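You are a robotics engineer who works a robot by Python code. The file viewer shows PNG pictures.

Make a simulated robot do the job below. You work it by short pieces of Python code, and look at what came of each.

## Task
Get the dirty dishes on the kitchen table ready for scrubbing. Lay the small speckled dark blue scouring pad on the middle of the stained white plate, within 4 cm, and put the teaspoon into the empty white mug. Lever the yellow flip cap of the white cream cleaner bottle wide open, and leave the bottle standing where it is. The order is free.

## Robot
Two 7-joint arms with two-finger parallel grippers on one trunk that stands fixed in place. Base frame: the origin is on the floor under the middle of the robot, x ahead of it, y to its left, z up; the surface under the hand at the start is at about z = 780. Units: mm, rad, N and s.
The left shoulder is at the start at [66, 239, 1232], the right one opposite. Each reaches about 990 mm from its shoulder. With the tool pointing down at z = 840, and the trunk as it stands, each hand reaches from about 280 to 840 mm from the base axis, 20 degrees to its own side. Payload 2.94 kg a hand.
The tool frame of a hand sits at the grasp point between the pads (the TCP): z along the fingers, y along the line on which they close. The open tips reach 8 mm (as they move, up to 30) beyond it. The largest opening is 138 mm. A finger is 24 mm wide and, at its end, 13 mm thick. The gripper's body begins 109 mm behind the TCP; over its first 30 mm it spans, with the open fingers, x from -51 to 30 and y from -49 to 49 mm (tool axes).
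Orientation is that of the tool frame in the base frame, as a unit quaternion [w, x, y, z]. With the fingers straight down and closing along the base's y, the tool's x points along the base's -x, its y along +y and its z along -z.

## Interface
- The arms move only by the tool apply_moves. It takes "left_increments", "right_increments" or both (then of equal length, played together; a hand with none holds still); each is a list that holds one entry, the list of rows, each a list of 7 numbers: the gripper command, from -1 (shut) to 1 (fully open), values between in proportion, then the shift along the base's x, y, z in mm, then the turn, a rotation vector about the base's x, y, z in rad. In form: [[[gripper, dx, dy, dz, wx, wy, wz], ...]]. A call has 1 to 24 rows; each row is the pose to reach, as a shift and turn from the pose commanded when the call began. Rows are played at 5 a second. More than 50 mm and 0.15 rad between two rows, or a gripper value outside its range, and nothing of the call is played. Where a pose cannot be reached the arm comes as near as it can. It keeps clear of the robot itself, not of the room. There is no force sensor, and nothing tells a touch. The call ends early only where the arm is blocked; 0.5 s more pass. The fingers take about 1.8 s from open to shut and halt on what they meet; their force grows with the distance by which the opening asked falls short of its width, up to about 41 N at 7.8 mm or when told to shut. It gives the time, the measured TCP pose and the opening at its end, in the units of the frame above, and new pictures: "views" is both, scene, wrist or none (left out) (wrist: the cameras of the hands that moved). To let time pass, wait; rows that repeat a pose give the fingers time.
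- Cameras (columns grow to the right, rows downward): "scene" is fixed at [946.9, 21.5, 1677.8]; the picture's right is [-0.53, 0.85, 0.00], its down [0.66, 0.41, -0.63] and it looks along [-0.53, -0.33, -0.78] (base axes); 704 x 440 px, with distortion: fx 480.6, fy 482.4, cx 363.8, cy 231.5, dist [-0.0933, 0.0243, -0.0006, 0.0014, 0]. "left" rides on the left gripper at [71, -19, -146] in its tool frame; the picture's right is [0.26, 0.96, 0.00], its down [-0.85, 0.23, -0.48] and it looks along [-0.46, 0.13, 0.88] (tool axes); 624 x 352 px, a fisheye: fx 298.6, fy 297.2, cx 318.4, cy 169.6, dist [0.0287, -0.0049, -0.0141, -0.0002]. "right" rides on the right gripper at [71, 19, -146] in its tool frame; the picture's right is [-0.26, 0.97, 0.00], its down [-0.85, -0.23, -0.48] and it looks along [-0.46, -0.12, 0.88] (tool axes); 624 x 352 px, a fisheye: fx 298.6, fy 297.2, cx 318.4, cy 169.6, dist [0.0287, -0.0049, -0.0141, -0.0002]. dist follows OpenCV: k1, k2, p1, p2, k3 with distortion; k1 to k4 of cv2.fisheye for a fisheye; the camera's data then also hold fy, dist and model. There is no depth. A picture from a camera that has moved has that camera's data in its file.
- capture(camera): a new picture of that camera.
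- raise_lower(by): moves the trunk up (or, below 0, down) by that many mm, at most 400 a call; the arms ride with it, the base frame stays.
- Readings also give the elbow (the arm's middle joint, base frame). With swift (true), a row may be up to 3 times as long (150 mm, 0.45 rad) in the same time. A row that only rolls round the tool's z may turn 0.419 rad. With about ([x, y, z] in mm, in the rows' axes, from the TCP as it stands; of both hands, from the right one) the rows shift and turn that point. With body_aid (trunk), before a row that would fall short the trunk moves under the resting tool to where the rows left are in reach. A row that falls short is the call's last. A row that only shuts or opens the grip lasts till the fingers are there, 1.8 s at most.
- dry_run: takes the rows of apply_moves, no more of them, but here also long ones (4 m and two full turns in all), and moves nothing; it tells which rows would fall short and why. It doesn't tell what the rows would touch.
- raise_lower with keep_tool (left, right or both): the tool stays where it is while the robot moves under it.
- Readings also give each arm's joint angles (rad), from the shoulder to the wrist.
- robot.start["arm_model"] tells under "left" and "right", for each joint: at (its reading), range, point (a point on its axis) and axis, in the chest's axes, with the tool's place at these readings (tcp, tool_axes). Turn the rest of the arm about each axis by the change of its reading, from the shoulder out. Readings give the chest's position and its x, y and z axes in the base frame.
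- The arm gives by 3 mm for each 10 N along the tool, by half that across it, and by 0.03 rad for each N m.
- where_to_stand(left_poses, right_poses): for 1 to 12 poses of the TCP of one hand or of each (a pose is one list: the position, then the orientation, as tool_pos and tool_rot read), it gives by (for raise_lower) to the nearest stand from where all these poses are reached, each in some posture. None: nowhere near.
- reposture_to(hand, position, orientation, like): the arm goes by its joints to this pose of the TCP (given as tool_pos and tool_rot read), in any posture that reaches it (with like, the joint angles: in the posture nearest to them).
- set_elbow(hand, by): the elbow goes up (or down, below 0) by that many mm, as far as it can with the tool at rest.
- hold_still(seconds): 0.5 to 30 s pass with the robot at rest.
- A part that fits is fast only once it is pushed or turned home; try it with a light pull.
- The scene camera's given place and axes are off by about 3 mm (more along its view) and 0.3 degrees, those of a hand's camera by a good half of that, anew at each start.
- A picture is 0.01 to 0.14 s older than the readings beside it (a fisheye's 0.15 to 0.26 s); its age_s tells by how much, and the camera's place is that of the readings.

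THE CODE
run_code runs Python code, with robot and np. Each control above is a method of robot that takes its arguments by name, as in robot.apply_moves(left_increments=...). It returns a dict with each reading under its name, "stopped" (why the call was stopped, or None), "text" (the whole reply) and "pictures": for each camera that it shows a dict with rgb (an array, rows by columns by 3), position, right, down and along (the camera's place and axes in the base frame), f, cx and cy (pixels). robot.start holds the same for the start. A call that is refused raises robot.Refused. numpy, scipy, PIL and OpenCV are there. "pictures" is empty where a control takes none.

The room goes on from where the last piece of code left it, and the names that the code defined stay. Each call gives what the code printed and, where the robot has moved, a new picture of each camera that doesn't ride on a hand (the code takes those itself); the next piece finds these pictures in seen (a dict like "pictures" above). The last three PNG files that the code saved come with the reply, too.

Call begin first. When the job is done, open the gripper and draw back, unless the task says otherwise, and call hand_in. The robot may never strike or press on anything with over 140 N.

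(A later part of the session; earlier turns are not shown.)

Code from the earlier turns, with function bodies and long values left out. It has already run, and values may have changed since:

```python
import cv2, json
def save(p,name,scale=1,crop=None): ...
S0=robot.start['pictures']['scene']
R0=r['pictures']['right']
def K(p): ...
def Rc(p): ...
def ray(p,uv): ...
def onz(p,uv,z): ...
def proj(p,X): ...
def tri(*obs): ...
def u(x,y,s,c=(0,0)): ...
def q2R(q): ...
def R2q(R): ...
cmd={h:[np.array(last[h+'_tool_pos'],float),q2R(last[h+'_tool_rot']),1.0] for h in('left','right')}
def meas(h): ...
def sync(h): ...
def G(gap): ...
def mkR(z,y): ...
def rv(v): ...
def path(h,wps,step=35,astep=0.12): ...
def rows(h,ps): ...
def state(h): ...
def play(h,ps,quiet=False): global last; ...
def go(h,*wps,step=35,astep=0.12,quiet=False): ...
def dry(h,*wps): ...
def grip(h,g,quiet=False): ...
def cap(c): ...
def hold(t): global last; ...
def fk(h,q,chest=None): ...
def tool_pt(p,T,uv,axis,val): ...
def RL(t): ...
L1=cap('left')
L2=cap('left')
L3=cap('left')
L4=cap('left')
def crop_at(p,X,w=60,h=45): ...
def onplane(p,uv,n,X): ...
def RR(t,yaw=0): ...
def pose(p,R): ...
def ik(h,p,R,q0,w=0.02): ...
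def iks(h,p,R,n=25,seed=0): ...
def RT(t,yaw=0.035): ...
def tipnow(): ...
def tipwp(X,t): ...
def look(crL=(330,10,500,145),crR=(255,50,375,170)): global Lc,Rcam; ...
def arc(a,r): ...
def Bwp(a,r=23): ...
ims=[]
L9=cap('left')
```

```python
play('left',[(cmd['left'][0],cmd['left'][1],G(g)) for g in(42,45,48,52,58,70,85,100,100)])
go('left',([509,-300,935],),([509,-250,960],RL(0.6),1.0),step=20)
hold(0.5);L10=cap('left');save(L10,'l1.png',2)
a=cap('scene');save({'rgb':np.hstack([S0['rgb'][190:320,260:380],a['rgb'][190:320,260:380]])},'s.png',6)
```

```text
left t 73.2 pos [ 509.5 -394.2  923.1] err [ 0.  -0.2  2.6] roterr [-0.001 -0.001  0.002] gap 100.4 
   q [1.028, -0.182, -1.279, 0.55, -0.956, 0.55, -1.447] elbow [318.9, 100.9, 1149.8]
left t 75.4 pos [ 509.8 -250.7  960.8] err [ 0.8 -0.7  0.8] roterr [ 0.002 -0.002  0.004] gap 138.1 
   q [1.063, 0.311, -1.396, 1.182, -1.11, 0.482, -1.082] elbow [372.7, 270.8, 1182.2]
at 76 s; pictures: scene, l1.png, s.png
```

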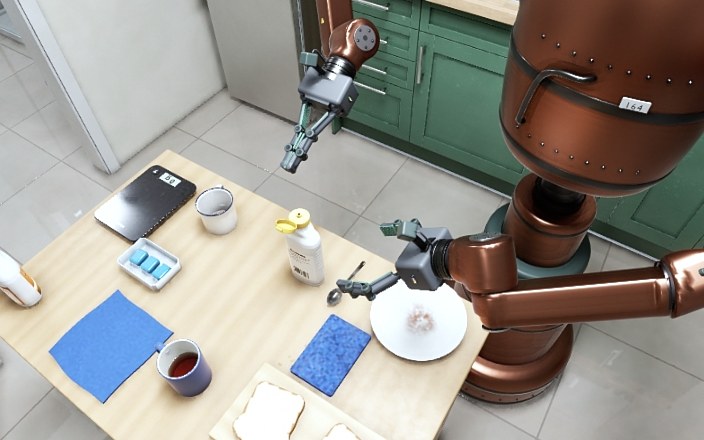

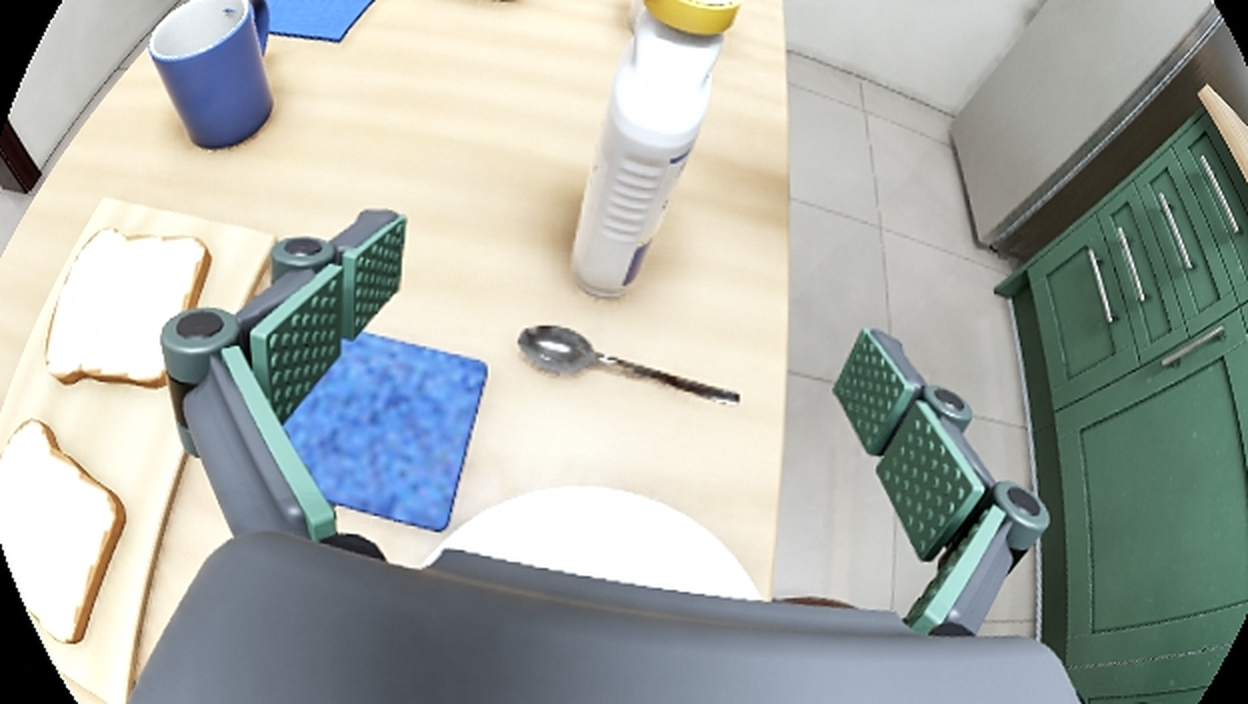

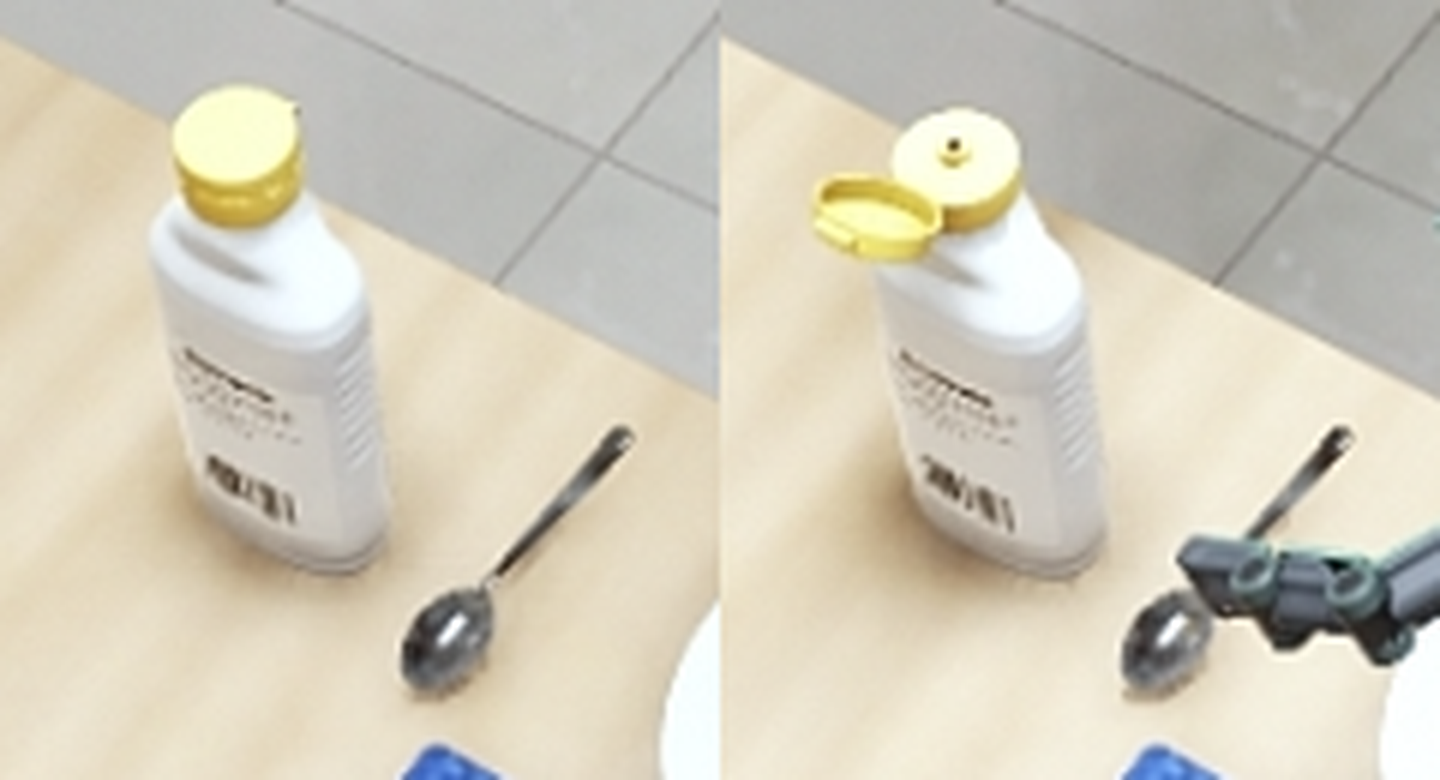

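```python
def ortho(p,x0,x1,y0,y1,z,res=1.0):
    xs=np.arange(x0,x1,res);ys=np.arange(y0,y1,res)
    X,Y=np.meshgrid(xs,ys,indexing='ij');uv=proj(p,np.c_[X.ravel(),Y.ravel(),np.full(X.size,z)]).astype(np.float32)
    return cv2.remap(np.ascontiguousarray(p['rgb']),uv[:,0].reshape(X.shape),uv[:,1].reshape(X.shape),cv2.INTER_CUBIC)
def bp(im,s1=1.5,s2=10):
    g=im.astype(np.float32).mean(2);g=cv2.GaussianBlur(g,(0,0),s1)-cv2.GaussianBlur(g,(0,0),s2);return (g-g.mean())/g.std()
def sweep(a,b,box,zs):
    sc=[(bp(ortho(a,*box,z))*bp(ortho(b,*box,z))).mean() for z in zs];i=int(np.argmax(sc));return zs[i],round(float(sc[i]),2)
go('left',([600,-220,940],RL(0.9)));hold(0.5);L11=cap('left')
go('left',([580,-170,900],RL(0.45)));hold(0.5);L12=cap('left')
zs=np.arange(765,800,0.5)
N=dict(L1=L1,L2=L2,L3=L3,L4=L4,L10=L10,L11=L11,L12=L12)
for a,b in(('L1','L4'),('L10','L4'),('L2','L4'),('L3','L4'),('L12','L4'),('L12','L11'),('L12','L10')):
    print(a,b,'table',sweep(N[a],N[b],(400,470,-520,-350),zs),sweep(N[a],N[b],(570,630,-500,-350),zs))
for a,b in(('L1','L11'),('L10','L11'),('L12','L11'),('L12','L10')):
    print(a,b,'pad',sweep(N[a],N[b],(575,640,-290,-225),zs))
save(L11,'l1.png',2);save(L12,'l2.png',2)
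```

```text
left t 77.1 pos [ 601.5 -221.8  941.1] err [ 1.5 -1.8  1.1] roterr [ 0.001  0.003 -0.004] gap 138.1 
   q [1.257, 0.176, -1.468, 0.759, -1.065, 0.778, -1.093] elbow [397.5, 201.9, 1233.0]
left t 79.0 pos [ 580.8 -171.6  901.5] err [ 0.8 -1.6  1.5] roterr [ 0.003 -0.007 -0.001] gap 138.1 
   q [0.831, 0.255, -1.127, 0.834, -0.85, 0.759, -1.723] elbow [321.6, 273.7, 1113.1]
L1 L4 table (np.float64(780.0), 0.82) (np.float64(780.5), -0.04)
L10 L4 table (np.float64(776.5), 0.68) (np.float64(778.0), -0.04)
L2 L4 table (np.float64(780.0), 0.74) (np.float64(782.0), -0.04)
L3 L4 table (np.float64(799.5), 0.08) (np.float64(769.0), 0.02)
L12 L4 table (np.float64(779.5), 0.38) (np.float64(799.5), 0.01)
L12 L11 table (np.float64(799.5), 0.47) (np.float64(784.5), 0.26)
L12 L10 table (np.float64(784.5), 0.61) (np.float64(780.5), 0.95)
L1 L11 pad (np.float64(781.5), 0.85)
L10 L11 pad (np.float64(785.0), 0.99)
L12 L11 pad (np.float64(789.0), 0.99)
L12 L10 pad (np.float64(789.0), 0.96)
at 80 s; pictures: scene, l1.png, l2.png
```

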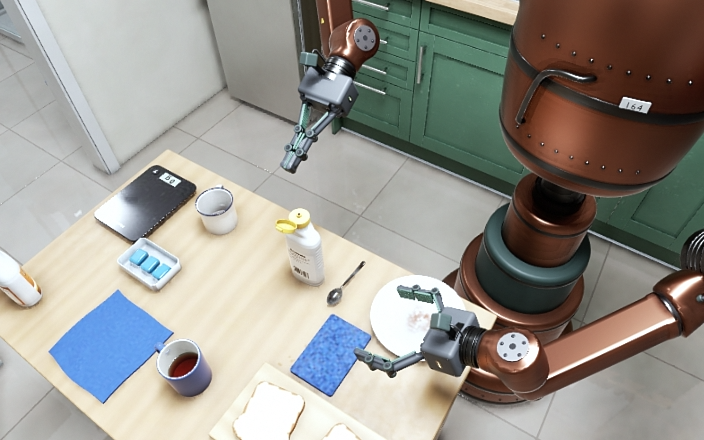

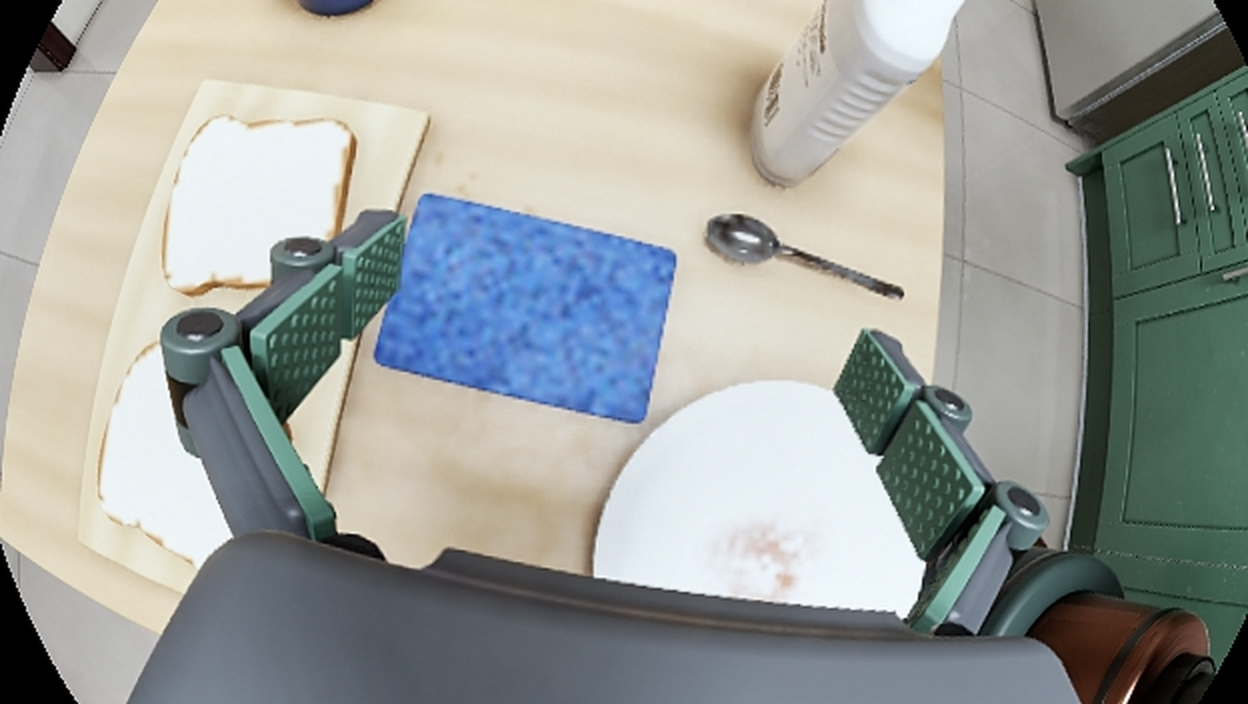

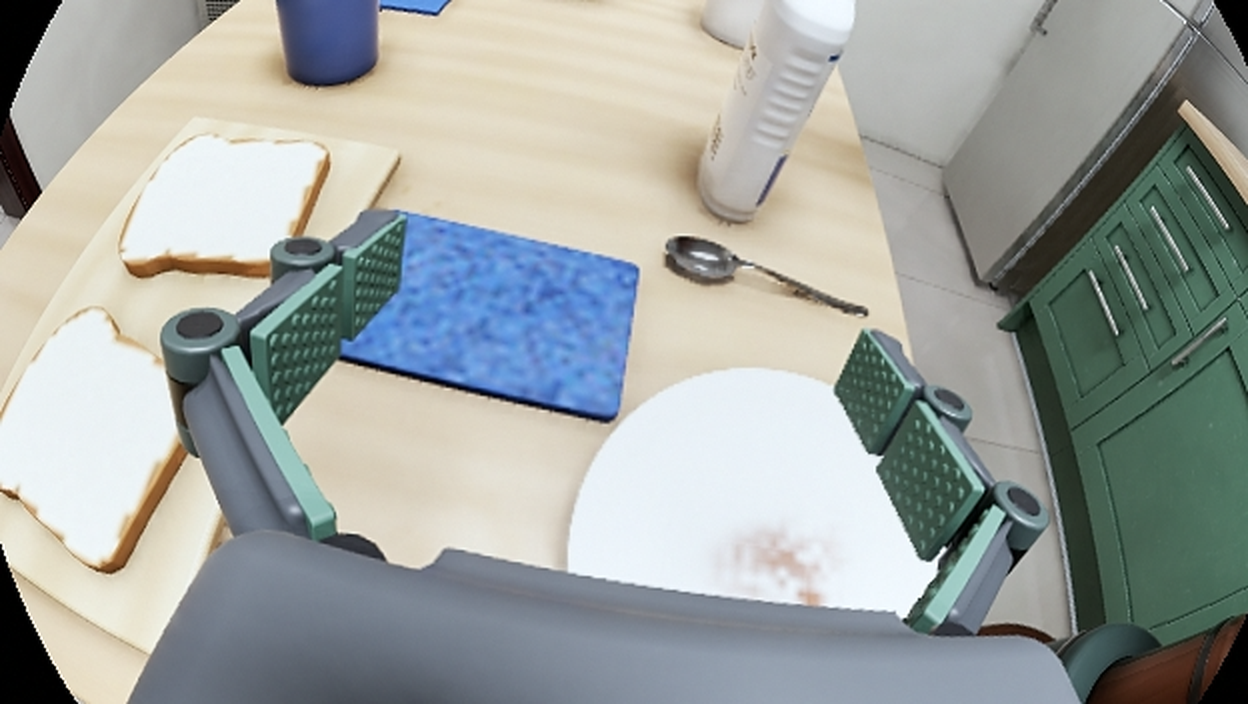

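```python
go('left',([480,-175,885],RL(0.45)))
tS=1.05;RS=RT(tS,0.0)
Cc=np.array([-12,0,29.8])
def cwp(X,R,g=None): return (np.array(X,float)-R@Cc,R,g)
dry('right',([440,-380,1070],RT(.7)),([420,-319,1000],RS),cwp([448,-319,781],RS))
go('right',([440,-380,1070],RT(.7),G(32)),([420,-319,1000],RS),cwp([445,-319,830],RS),step=30)
go('right',cwp([448,-319,800],RS),step=10)
hold(0.5);Lc=cap('left');Rcam=cap('right');save(Lc,'l1.png',2);save(Rcam,'r1.png',2)
```

```text
left t 80.8 pos [ 481.9 -177.1  886.3] err [ 1.9 -2.1  1.3] roterr [-0.    -0.002  0.002] gap 138.1 
   q [0.698, 0.38, -1.211, 1.204, -0.991, 0.546, -1.564] elbow [285.4, 329.7, 1085.6]
every row is in reach
right t 84.5 pos [ 439.4 -317.7  862.5] err [-1.2  1.3  0.7] roterr [-0.    -0.003 -0.006] gap 32.0 
   q [1.072, 1.26, -2.136, 2.164, -0.059, -0.876, -1.058] elbow [242.1, -562.0, 1327.8]
right t 85.9 pos [ 444.  -318.2  832.2] err [0.4 0.8 0.4] roterr [-0.    -0.003 -0.006] gap 32.0 
   q [1.016, 1.206, -2.117, 2.077, -0.093, -0.853, -1.026] elbow [249.0, -553.9, 1307.2]
at 86 s; pictures: scene, l1.png, r1.png
```

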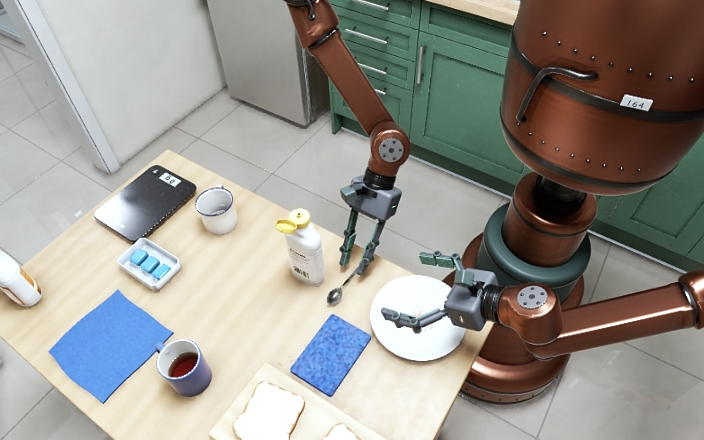

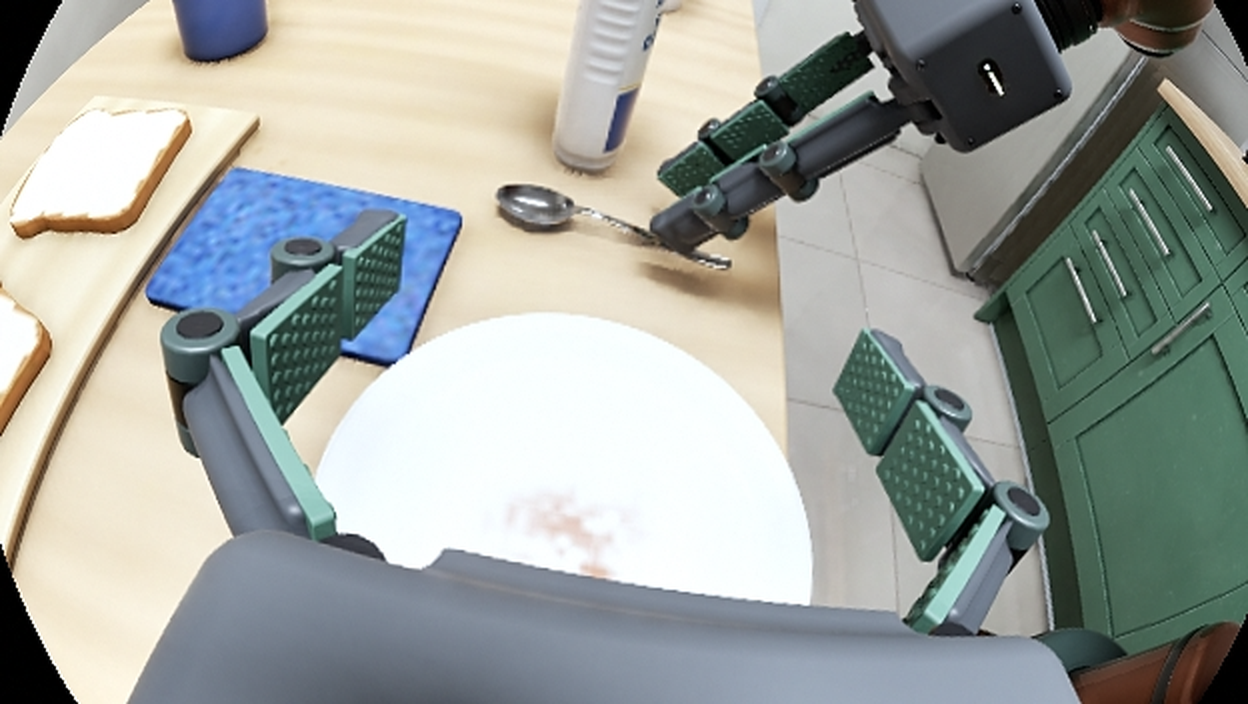

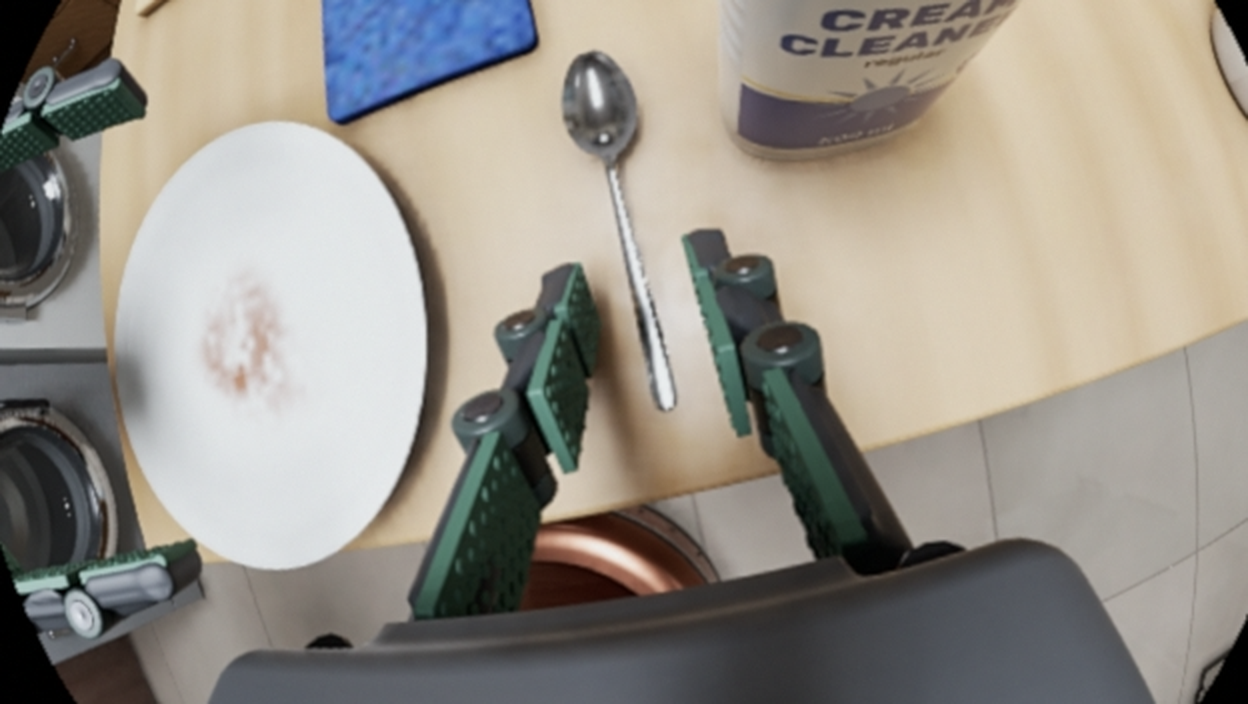

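```python
print('end',tri((Lc,u(731,266,2)),(Rcam,u(667,410,2))),'neck',tri((Lc,u(576,209,2)),(Rcam,u(610,163,2))),'tip',tri((Lc,u(497,192,2)),(Rcam,u(591,51,2))))
print('mid',onz(Rcam,u(643,297,2),785))
T=meas('right');print('finger corners',tool_pt(Rcam,T,u(582,265,2),0,11),tool_pt(Rcam,T,u(683,238,2),0,11))
print('padc',tri((Lc,u(463,213,2)),(Rcam,u(539,41,2))),tri((Lc,u(398,362,2)),(Rcam,u(332,121,2))))
go('right',cwp([448,-319.5,784],RS),step=4);hold(0.5)
T=meas('right');print(T[0]+T[1]@Cc)
Lc=cap('left');Rcam=cap('right');save(Lc,'l1.png',8,(280,70,400,160));save(Rcam,'r1.png',5,(230,60,410,240))
```

```text
end (array([ 415.6, -314.6,  783.7]), [0.2, 0.2]) neck (array([ 506.1, -317.1,  793.2]), [2.1, 2.1]) tip (array([ 552.3, -319.7,  790.4]), [0.7, 0.7])
mid [ 455.976 -315.837  785.   ]
finger corners [ 11.  -15.6  27.2] [11.  16.4 28.4]
padc (array([ 565.7, -300.7,  787.5]), [0.8, 0.8]) (array([ 566.4, -203.7,  786.9]), [0.9, 0.9])
right t 87.9 pos [ 444.6 -319.   815.9] err [1.  0.5 0.1] roterr [-0.    -0.003 -0.006] gap 32.0 
   q [0.986, 1.18, -2.108, 2.032, -0.112, -0.84, -1.011] elbow [247.4, -553.6, 1294.8]
[ 449.017 -319.141  783.994]
at 88 s; pictures: scene, l1.png, r1.png
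```

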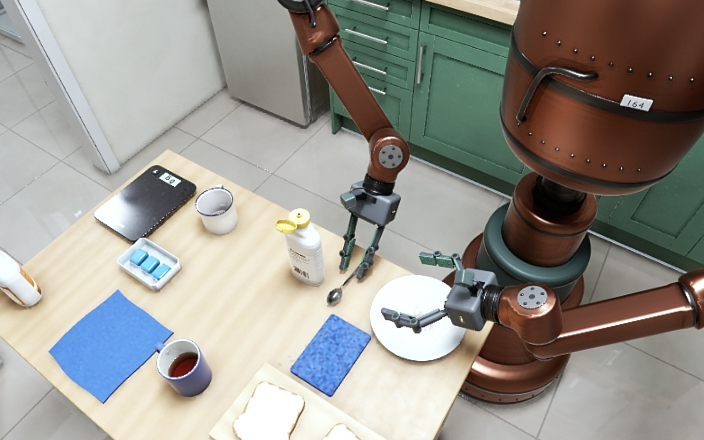

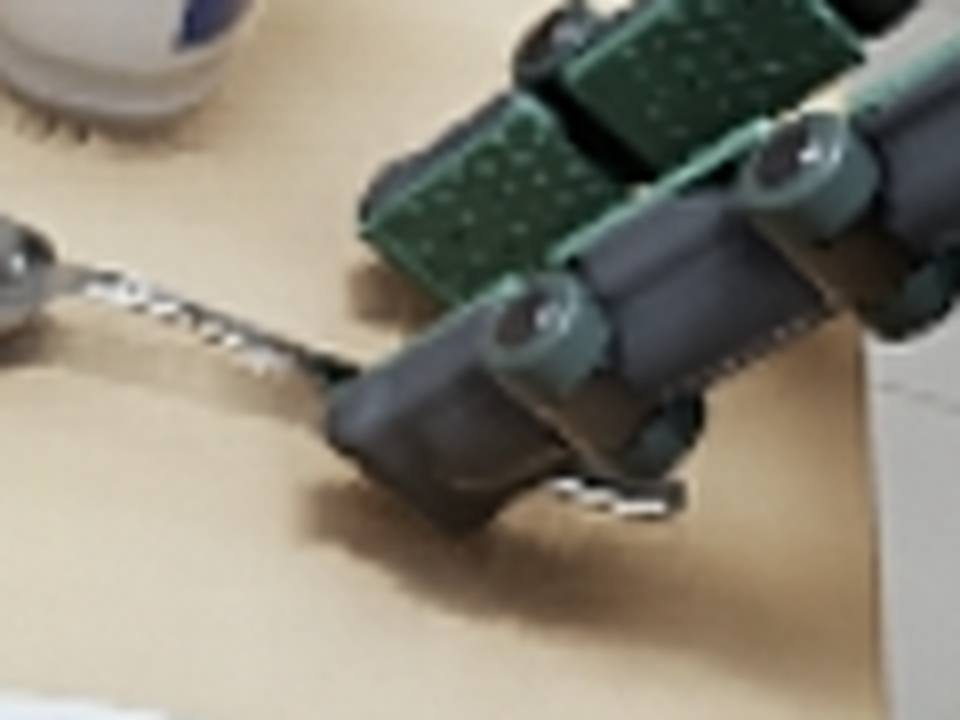

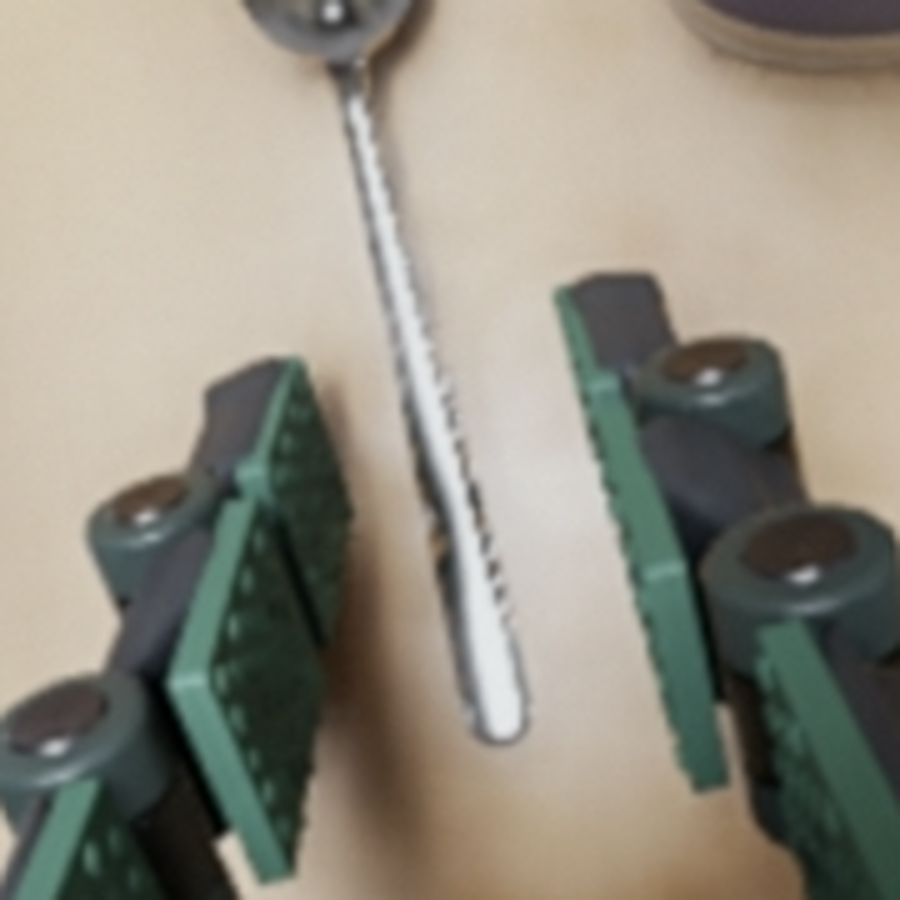

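```python
RS=RT(tS,-0.025)
go('right',cwp([448,-316.7,783],RS),cwp([448,-316.7,780.3],RS),step=1.5);hold(0.5)
T=meas('right');print(T[0]+T[1]@Cc)
play('right',[(cmd['right'][0],RS,G(g)) for g in(24,18,13,9,4,0,0)]);hold(0.5);state('right')
Tgrasp=meas('right')
go('right',cwp([446,-316.7,820],RS),step=8);hold(0.5)
Lc=cap('left');Rcam=cap('right');save(Lc,'l1.png',4,(220,20,460,180));save(Rcam,'r1.png',2)
```

```text
right t 89.7 pos [ 442.7 -316.   812. ] err [-0.9  0.6 -0.1] roterr [ 0.001 -0.003 -0.002] gap 32.0 
   q [0.979, 1.164, -2.101, 2.028, -0.101, -0.862, -0.998] elbow [253.3, -549.2, 1289.7]
[ 447.216 -315.991  780.094]
right t 92.9 pos [ 443.  -315.5  811.9] err [-0.6  1.1 -0.2] roterr [ 0.003 -0.001 -0.001] gap 8.2 
   q [0.979, 1.162, -2.101, 2.026, -0.099, -0.86, -0.998] elbow [250.4, -549.8, 1289.6]
right t 93.4 pos [ 444.8 -315.9  812.5] err [1.2 0.7 0.4] roterr [ 0.003 -0.001 -0.001] gap 8.2 
   q [0.979, 1.162, -2.101, 2.028, -0.099, -0.86, -0.998] elbow [250.4, -549.8, 1289.6]
right t 95.0 pos [ 442.5 -314.5  851.5] err [ 0.9  2.1 -0.3] roterr [ 0.003 -0.001 -0.001] gap 8.2 
   q [1.04, 1.236, -2.112, 2.142, -0.052, -0.89, -1.047] elbow [244.4, -560.1, 1315.7]
at 95 s; pictures: scene, l1.png, r1.png
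```

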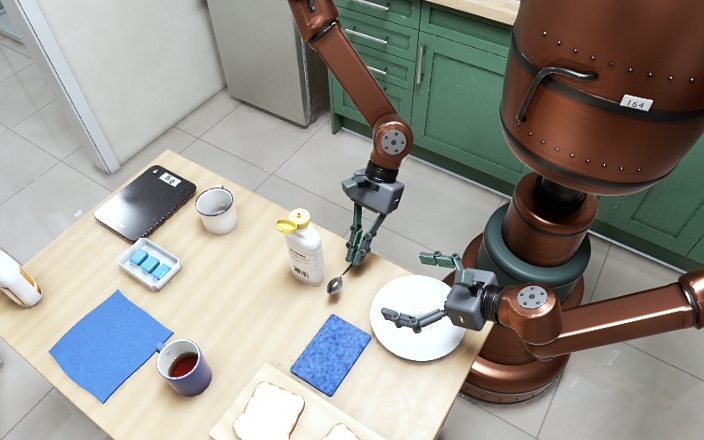

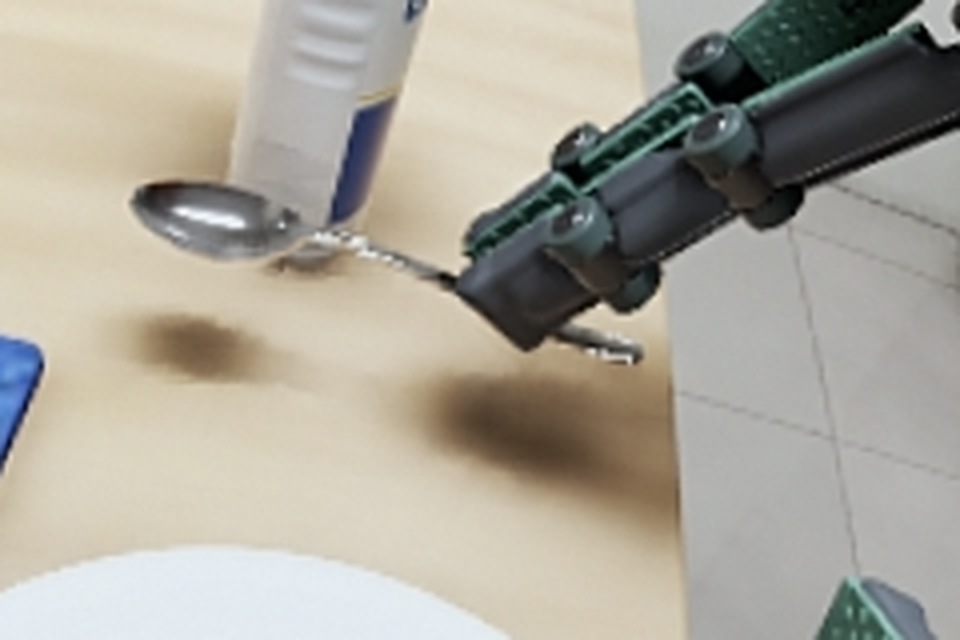

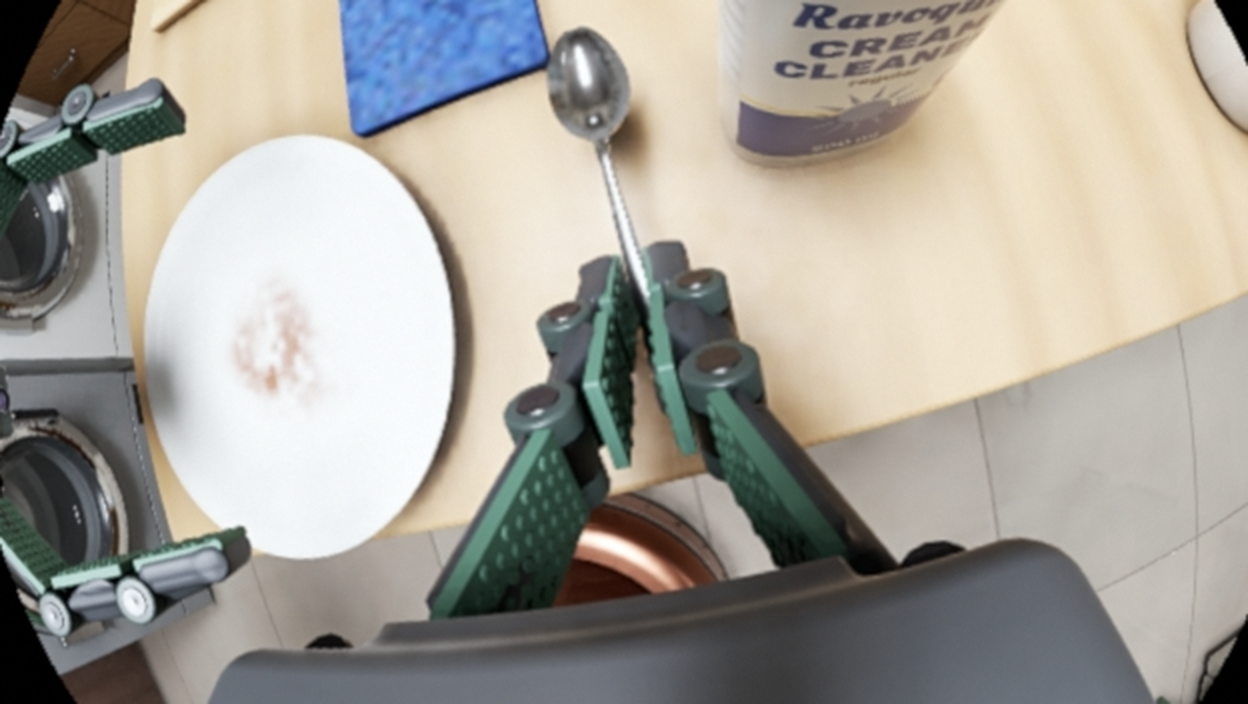

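```python
T=meas('right')
st=tri((Lc,u(131,200,4,(220,20))),(Rcam,u(580,27,2)));print(st)
ST=T[1].T@(st[0]-T[0]);print('tip in tool',ST)
se=onplane(Lc,u(642,355,4,(220,20)),[0,1,0],[0,-313.5,0]);SE=T[1].T@(se-T[0]);print(se,SE)
R0pts=[u(*a,2) for a in((453,210),(548,211),(500,166),(502,257))]
for z in(855,859,863): print(z,[onz(R0,a,z).round(0) for a in R0pts],[onz(S0,u(*a,2.5),z).round(0) for a in((487,513),(583,497),(540,469),(527,541))])
MUG=np.array([501.,-671,859])
def spwp(tip,R): return (np.array(tip,float)-R@ST,R)
for yaw in(0,0.6,1.2,-0.6):
    Rm=RT(2.15,yaw);d=Rm@(ST-SE);d/=np.linalg.norm(d)
    tip=MUG+[0,0,-68]+np.r_[d[:2]/np.linalg.norm(d[:2])*18,0]
    print(yaw,d,spwp(tip,Rm)[0]);dry('right',([470,-295,930],RS),([520,-300,1090],RT(1.25)),([500,-600,1090],RT(1.25)),spwp(tip+[0,0,120],Rm),spwp(tip,Rm))
```

```text
(array([ 550.4, -321.3,  825.7]), [1.3, 1.3])
tip in tool [80.838  4.147 76.358]
[ 414.5 -313.5  825.1] [-37.409  -0.095   9.055]
855 [array([ 489., -715.,  855.]), array([ 515., -631.,  855.]), array([ 463., -658.,  855.]), array([ 545., -686.,  855.])] [array([ 531., -704.,  855.]), array([ 468., -641.,  855.]), array([ 463., -701.,  855.]), array([ 536., -648.,  855.])]
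859 [array([ 488., -713.,  859.]), array([ 514., -630.,  859.]), array([ 463., -657.,  859.]), array([ 544., -685.,  859.])] [array([ 533., -701.,  859.]), array([ 470., -637.,  859.]), array([ 465., -697.,  859.]), array([ 538., -645.,  859.])]
863 [array([ 487., -711.,  863.]), array([ 513., -629.,  863.]), array([ 462., -656.,  863.]), array([ 543., -684.,  863.])] [array([ 535., -697.,  863.]), array([ 472., -634.,  863.]), array([ 467., -694.,  863.]), array([ 540., -641.,  863.])]
0 [ 0.456 -0.031 -0.889] [ 493.1   -668.079  899.151]
right hand would fall short: row 8, 9, 10 (row 8: joint 7 at its end (1 is at the shoulder); short by 7.0 mm and 0.052 rad; the last pose is in reach with the trunk moved by -100.0 mm; with body_aid the robot looks for a place from which the rows are in reach)
0.6 [ 0.394  0.232 -0.889] [ 492.831 -673.05   899.151]
right hand would fall short: row 7, 8, 9, 10 (row 7: joint 7 at its end (1 is at the shoulder); short by 10.0 mm and 0.105 rad; another posture of the arm reaches the last pose; with body_aid the robot looks for a place from which the rows are in reach)
1.2 [ 0.194  0.414 -0.889] [ 495.415 -677.304  899.151]
right hand would fall short: row 7, 8, 9, 10, 11 (row 7: joint 7 at its end (1 is at the shoulder); short by 9.0 mm and 0.122 rad; another posture of the arm reaches the last pose; with body_aid the robot looks for a place from which the rows are in reach)
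-0.6 [ 0.359 -0.283 -0.889] [ 496.129 -664.129  899.151]
right hand would fall short: row 9, 10 (row 9: joint 7 at its end (1 is at the shoulder); short by 12.0 mm and 0.14 rad; the last pose is in reach with the trunk moved by -200.0 mm; with body_aid the robot looks for a place from which the rows are in reach)
at 95 s; pictures: scene
```

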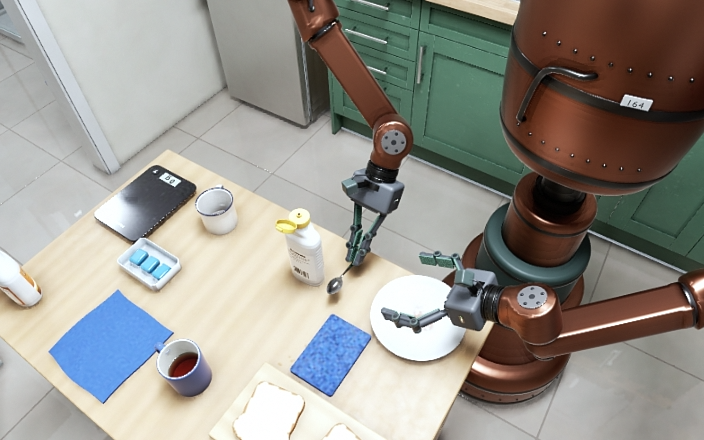

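```python
MUG=np.array([502.,-671.5,859])
def plan(Rm,mid=None,off=18):
    d=Rm@(ST-SE);d/=np.linalg.norm(d)
    tip=MUG+[0,0,-68]+np.r_[d[:2]/np.linalg.norm(d[:2])*off,0]
    w=[([470,-295,930],RS),([520,-300,1090],RT(1.25)),([520,-600,1090],RT(1.25))]+(mid or [])+[spwp(tip+[0,0,120],Rm),spwp(tip,Rm)]
    print(d,spwp(tip,Rm)[0]);return w
for yaw in(-1.2,-1.6,-2.0):
    print('yaw',yaw);dry('right',*plan(RT(2.15,yaw)))
for sgn in(1,-1):
  for yaw in(0,-0.6):
    print('roll',sgn,yaw);dry('right',*plan(RR(0.25,yaw),[([520,-640,1060],RT(0.8,yaw)@rv([0,0,sgn*np.pi/2]))]))
```

```text
yaw -1.2
[ 0.136 -0.437 -0.889] [ 501.86  -663.079  899.151]
right hand would fall short: row 9, 10 (row 9: the arm is stretched; short by 12.0 mm and 0.175 rad; the last pose is in reach with the trunk moved by -200.0 mm; with body_aid the robot looks for a place from which the rows are in reach)
yaw -1.6
[-0.044 -0.455 -0.889] [ 505.15  -663.689  899.151]
right hand would fall short: row 11 (row 11: the arm is stretched; short by 111.0 mm and 0.0 rad; the last pose is in reach with the trunk moved by -100.0 mm; with body_aid the robot looks for a place from which the rows are in reach)
yaw -2.0
[-0.218 -0.402 -0.889] [ 507.943 -665.532  899.151]
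every row is in reach
roll 1 0
[ 0.264  0.031 -0.964] [ 465.892 -673.538  888.216]
every row is in reach
roll 1 -0.6
[ 0.236 -0.123 -0.964] [ 471.048 -652.794  888.216]
right hand would fall short: row 15, 16, 17 (row 15: joint 5 at its end (1 is at the shoulder); short by 4.0 mm and 0.89 rad; another posture of the arm reaches the last pose; with body_aid the robot looks for a place from which the rows are in reach)
roll -1 0
[ 0.264  0.031 -0.964] [ 465.892 -673.538  888.216]
right hand would fall short: row 7, 8, 9 (row 7: joint 3, 7 at its end (1 is at the shoulder); short by 10.0 mm and 0.314 rad; another posture of the arm reaches the last pose; with body_aid the robot looks for a place from which the rows are in reach)
roll -1 -0.6
[ 0.236 -0.123 -0.964] [ 471.048 -652.794  888.216]
right hand would fall short: row 12, 13, 14 (row 12: joint 3, 7 at its end (1 is at the shoulder); short by 11.0 mm and 0.279 rad; another posture of the arm reaches the last pose; with body_aid the robot looks for a place from which the rows are in reach)
at 95 s; pictures: scene
```

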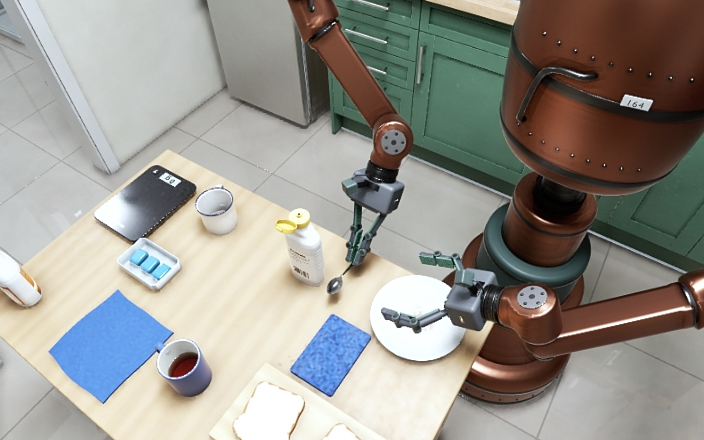

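```python
Rm=RT(2.15,-2.7)
w=plan(Rm,[([520,-630,1080],RT(1.57,-1.3))])
r=dry('right',*w)
if 'every row' in r['text']:
    go('left',([480,-60,980],RL(0.6)))
    ok=go('right',*w[:3],step=28,astep=0.1)
    if ok: go('right',*w[3:-1],step=25,astep=0.1)
    hold(0.5);Rcam=cap('right');save(Rcam,'r1.png',2)
    T=meas('right');print('tip',T[0]+T[1]@ST,proj(Rcam,T[0]+T[1]@ST)*2)
```

```text
[-0.426 -0.167 -0.889] [ 510.39  -670.764  899.151]
every row is in reach
left t 97.1 pos [480.1 -61.3 981.1] err [ 0.1 -1.3  1.1] roterr [ 0.002 -0.001  0.005] gap 138.1 
   q [0.881, 0.777, -1.3, 1.597, -1.096, 0.552, -1.185] elbow [314.4, 445.9, 1199.6]
right t 102.4 pos [ 519.5 -598.7 1091.3] err [-0.5  1.3  1.3] roterr [-0.005  0.001 -0.001] gap 8.2 
   q [1.686, 1.777, -2.068, 1.874, 1.642, -0.78, -2.812] elbow [110.7, -599.7, 1482.5]
right t 109.3 pos [ 510.8 -672.3 1019.1] err [ 0.4 -1.5 -0.1] roterr [ 0.001  0.001 -0.001] gap 8.2 
   q [1.328, 1.712, -1.937, 1.445, 2.601, -0.578, -1.08] elbow [129.8, -602.0, 1449.5]
tip [ 482.796 -678.127  911.127] [[591.961  25.478]]
at 110 s; pictures: scene, r1.png
```

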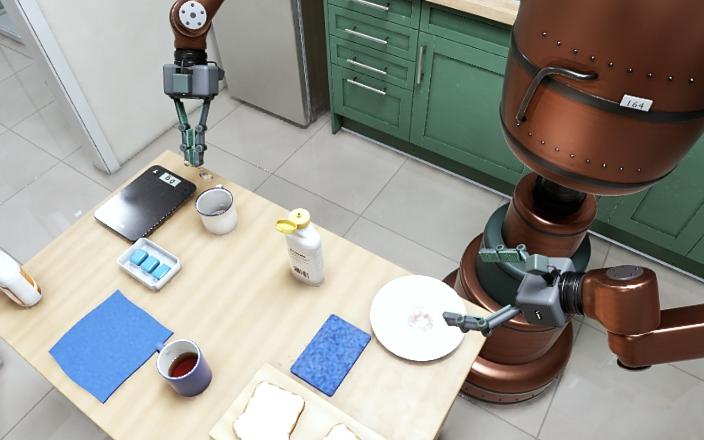

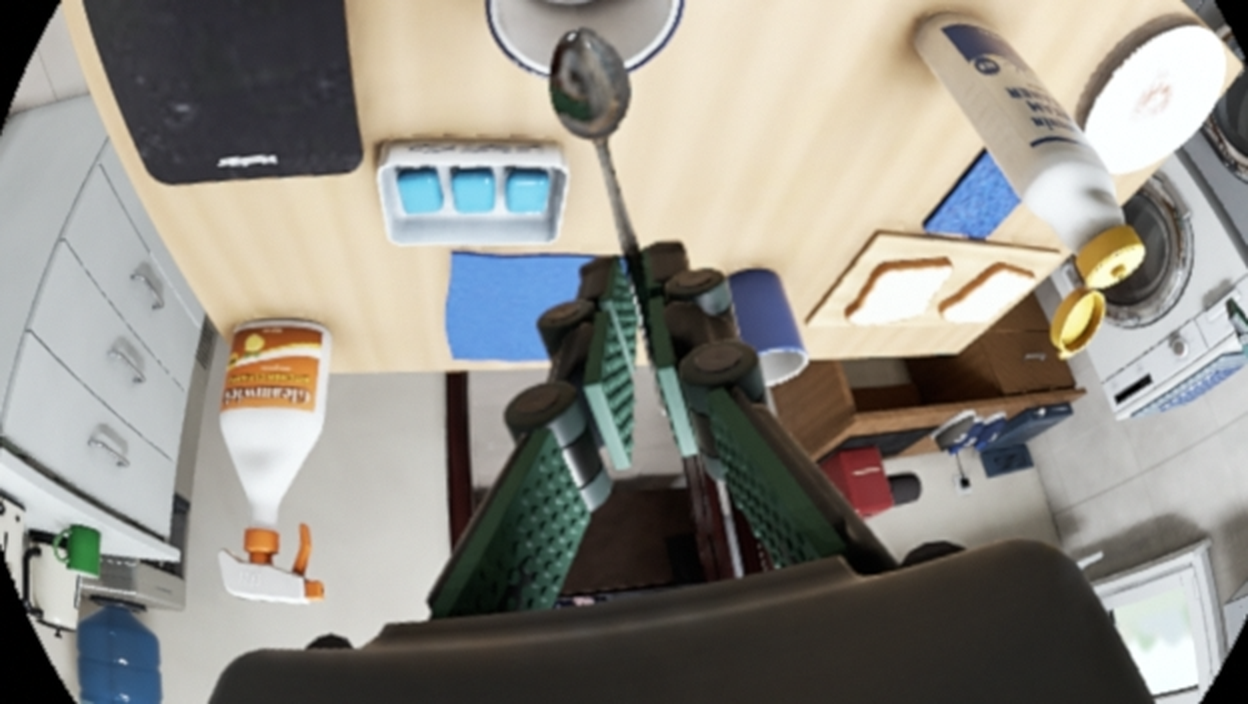

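```python
print([onz(Rcam,u(*a,2),859).round(1) for a in((487,0),(684,0),(550,77),(625,72))])
Ra=Rcam
tipf=w[-1][0]+Rm@ST;print(tipf)
go('right',spwp(tipf+[4,2,70],Rm),spwp(tipf+[0,0,20],Rm),step=12);hold(0.5)
Rcam=cap('right');save(Rcam,'r1.png',2);save(cap('scene'),'s.png',7,(150,130,270,250))
```

```text
[array([ 502.2, -715.7,  859. ]), array([ 493.1, -630.4,  859. ]), array([ 542.3, -683.7,  859. ]), array([ 536.2, -648.4,  859. ])]
[ 485.24  -678.066  791.   ]
right t 112.6 pos [ 509.8 -672.   920.4] err [-0.6 -1.2  1.2] roterr [0.001 0.003 0.003] gap 8.2 
   q [0.88, 1.56, -1.566, 1.297, 2.641, -0.524, -1.201] elbow [155.0, -606.5, 1376.6]
at 113 s; pictures: scene, r1.png, s.png
```

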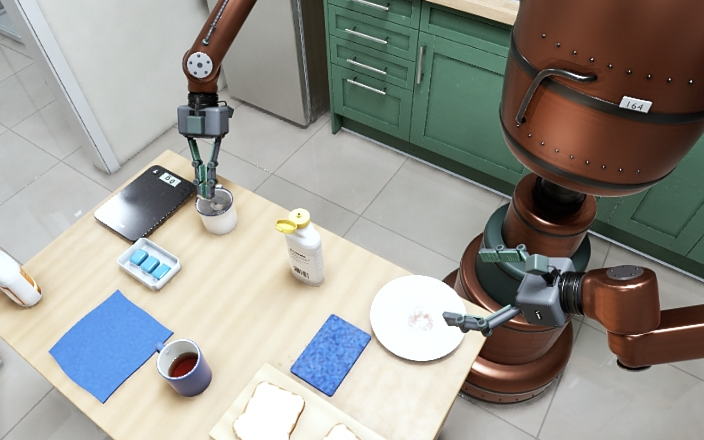

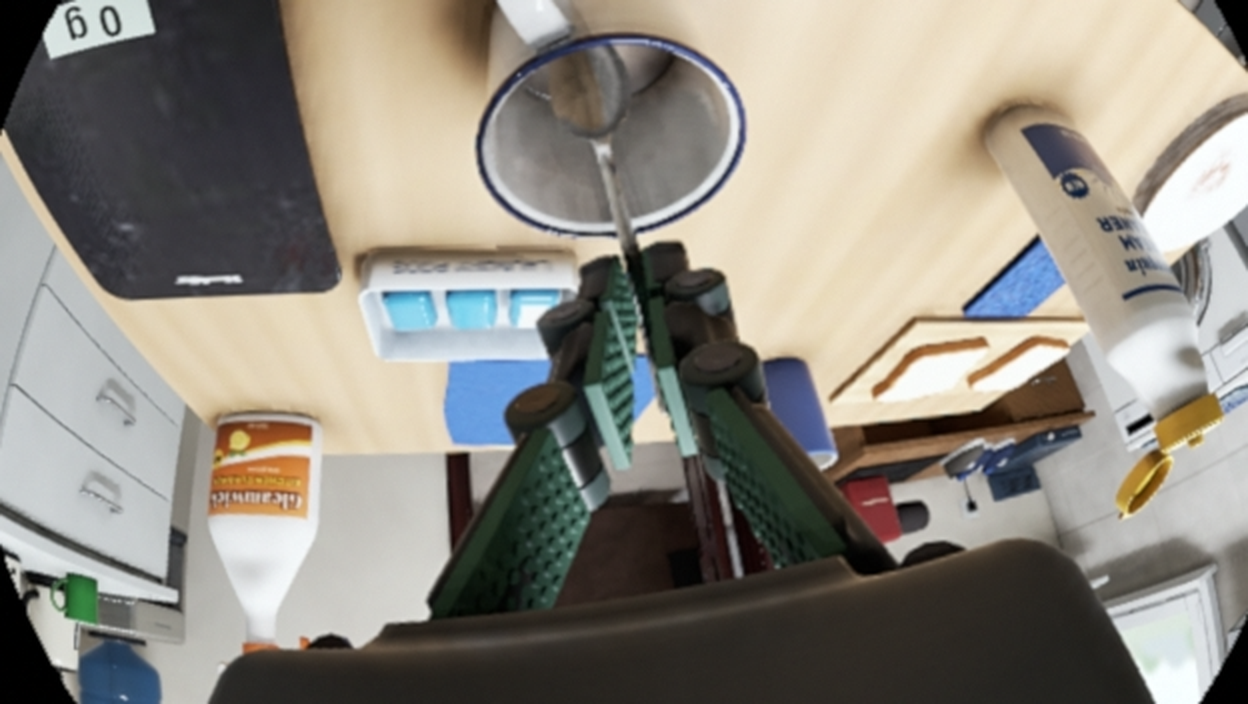

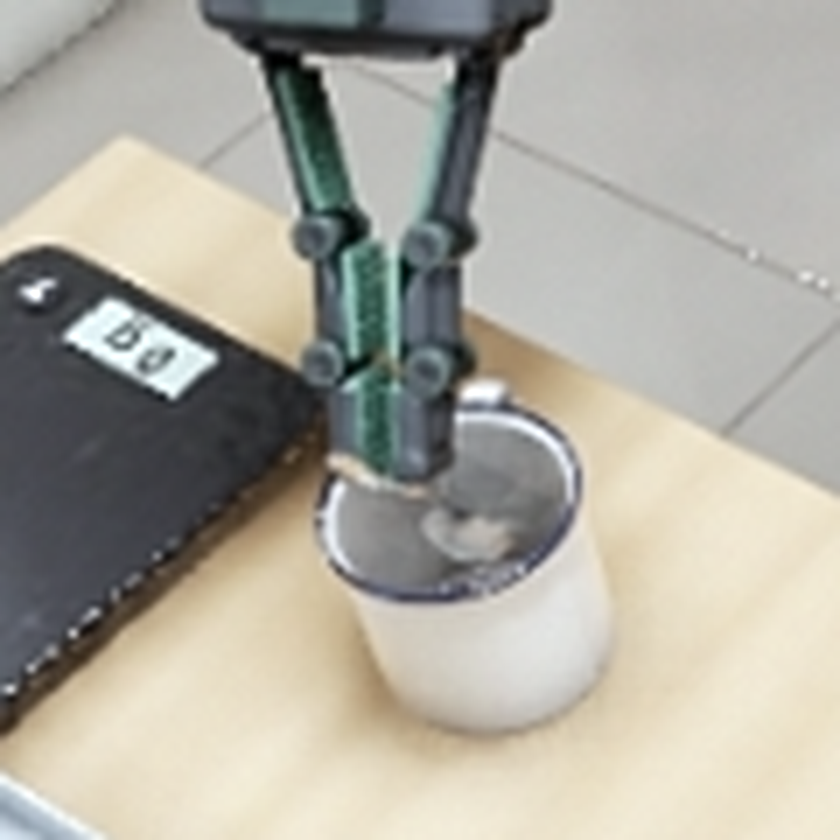

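```python
tf=tipf+[3,2,-3]
go('right',spwp(tf+[0,0,6],Rm),step=6);go('right',spwp(tf,Rm),step=2);hold(0.5);state('right')
play('right',[(cmd['right'][0],Rm,G(g)) for g in(4,8,12,16,22,30,40,40)]);hold(1)
Rcam=cap('right');save(Rcam,'r1.png',2);save(cap('scene'),'s.png',7,(150,130,270,250))
```

```text
right t 114.2 pos [ 515.2 -669.2  901.6] err [ 1.8 -0.4 -0.6] roterr [ 0.002  0.004 -0.001] gap 8.2 
   q [0.764, 1.518, -1.429, 1.267, 2.562, -0.527, -1.161] elbow [152.5, -605.8, 1358.0]
right t 115.3 pos [ 513.9 -669.7  895.7] err [ 0.5 -0.9 -0.5] roterr [ 0.001  0.004 -0.002] gap 8.2 
   q [0.719, 1.508, -1.372, 1.26, 2.525, -0.529, -1.145] elbow [151.1, -605.4, 1348.2]
right t 115.8 pos [ 513.9 -669.7  895.5] err [ 0.5 -0.9 -0.7] roterr [ 0.001  0.004 -0.002] gap 8.2 
   q [0.719, 1.508, -1.372, 1.26, 2.525, -0.529, -1.145] elbow [151.1, -605.4, 1348.2]
right t 118.2 pos [ 513.9 -669.2  896. ] err [ 0.5 -0.4 -0.2] roterr [ 0.002  0.004 -0.001] gap 40.0 
   q [0.721, 1.508, -1.372, 1.262, 2.524, -0.531, -1.141] elbow [151.1, -605.4, 1348.2]
at 119 s; pictures: scene, r1.png, s.png
```

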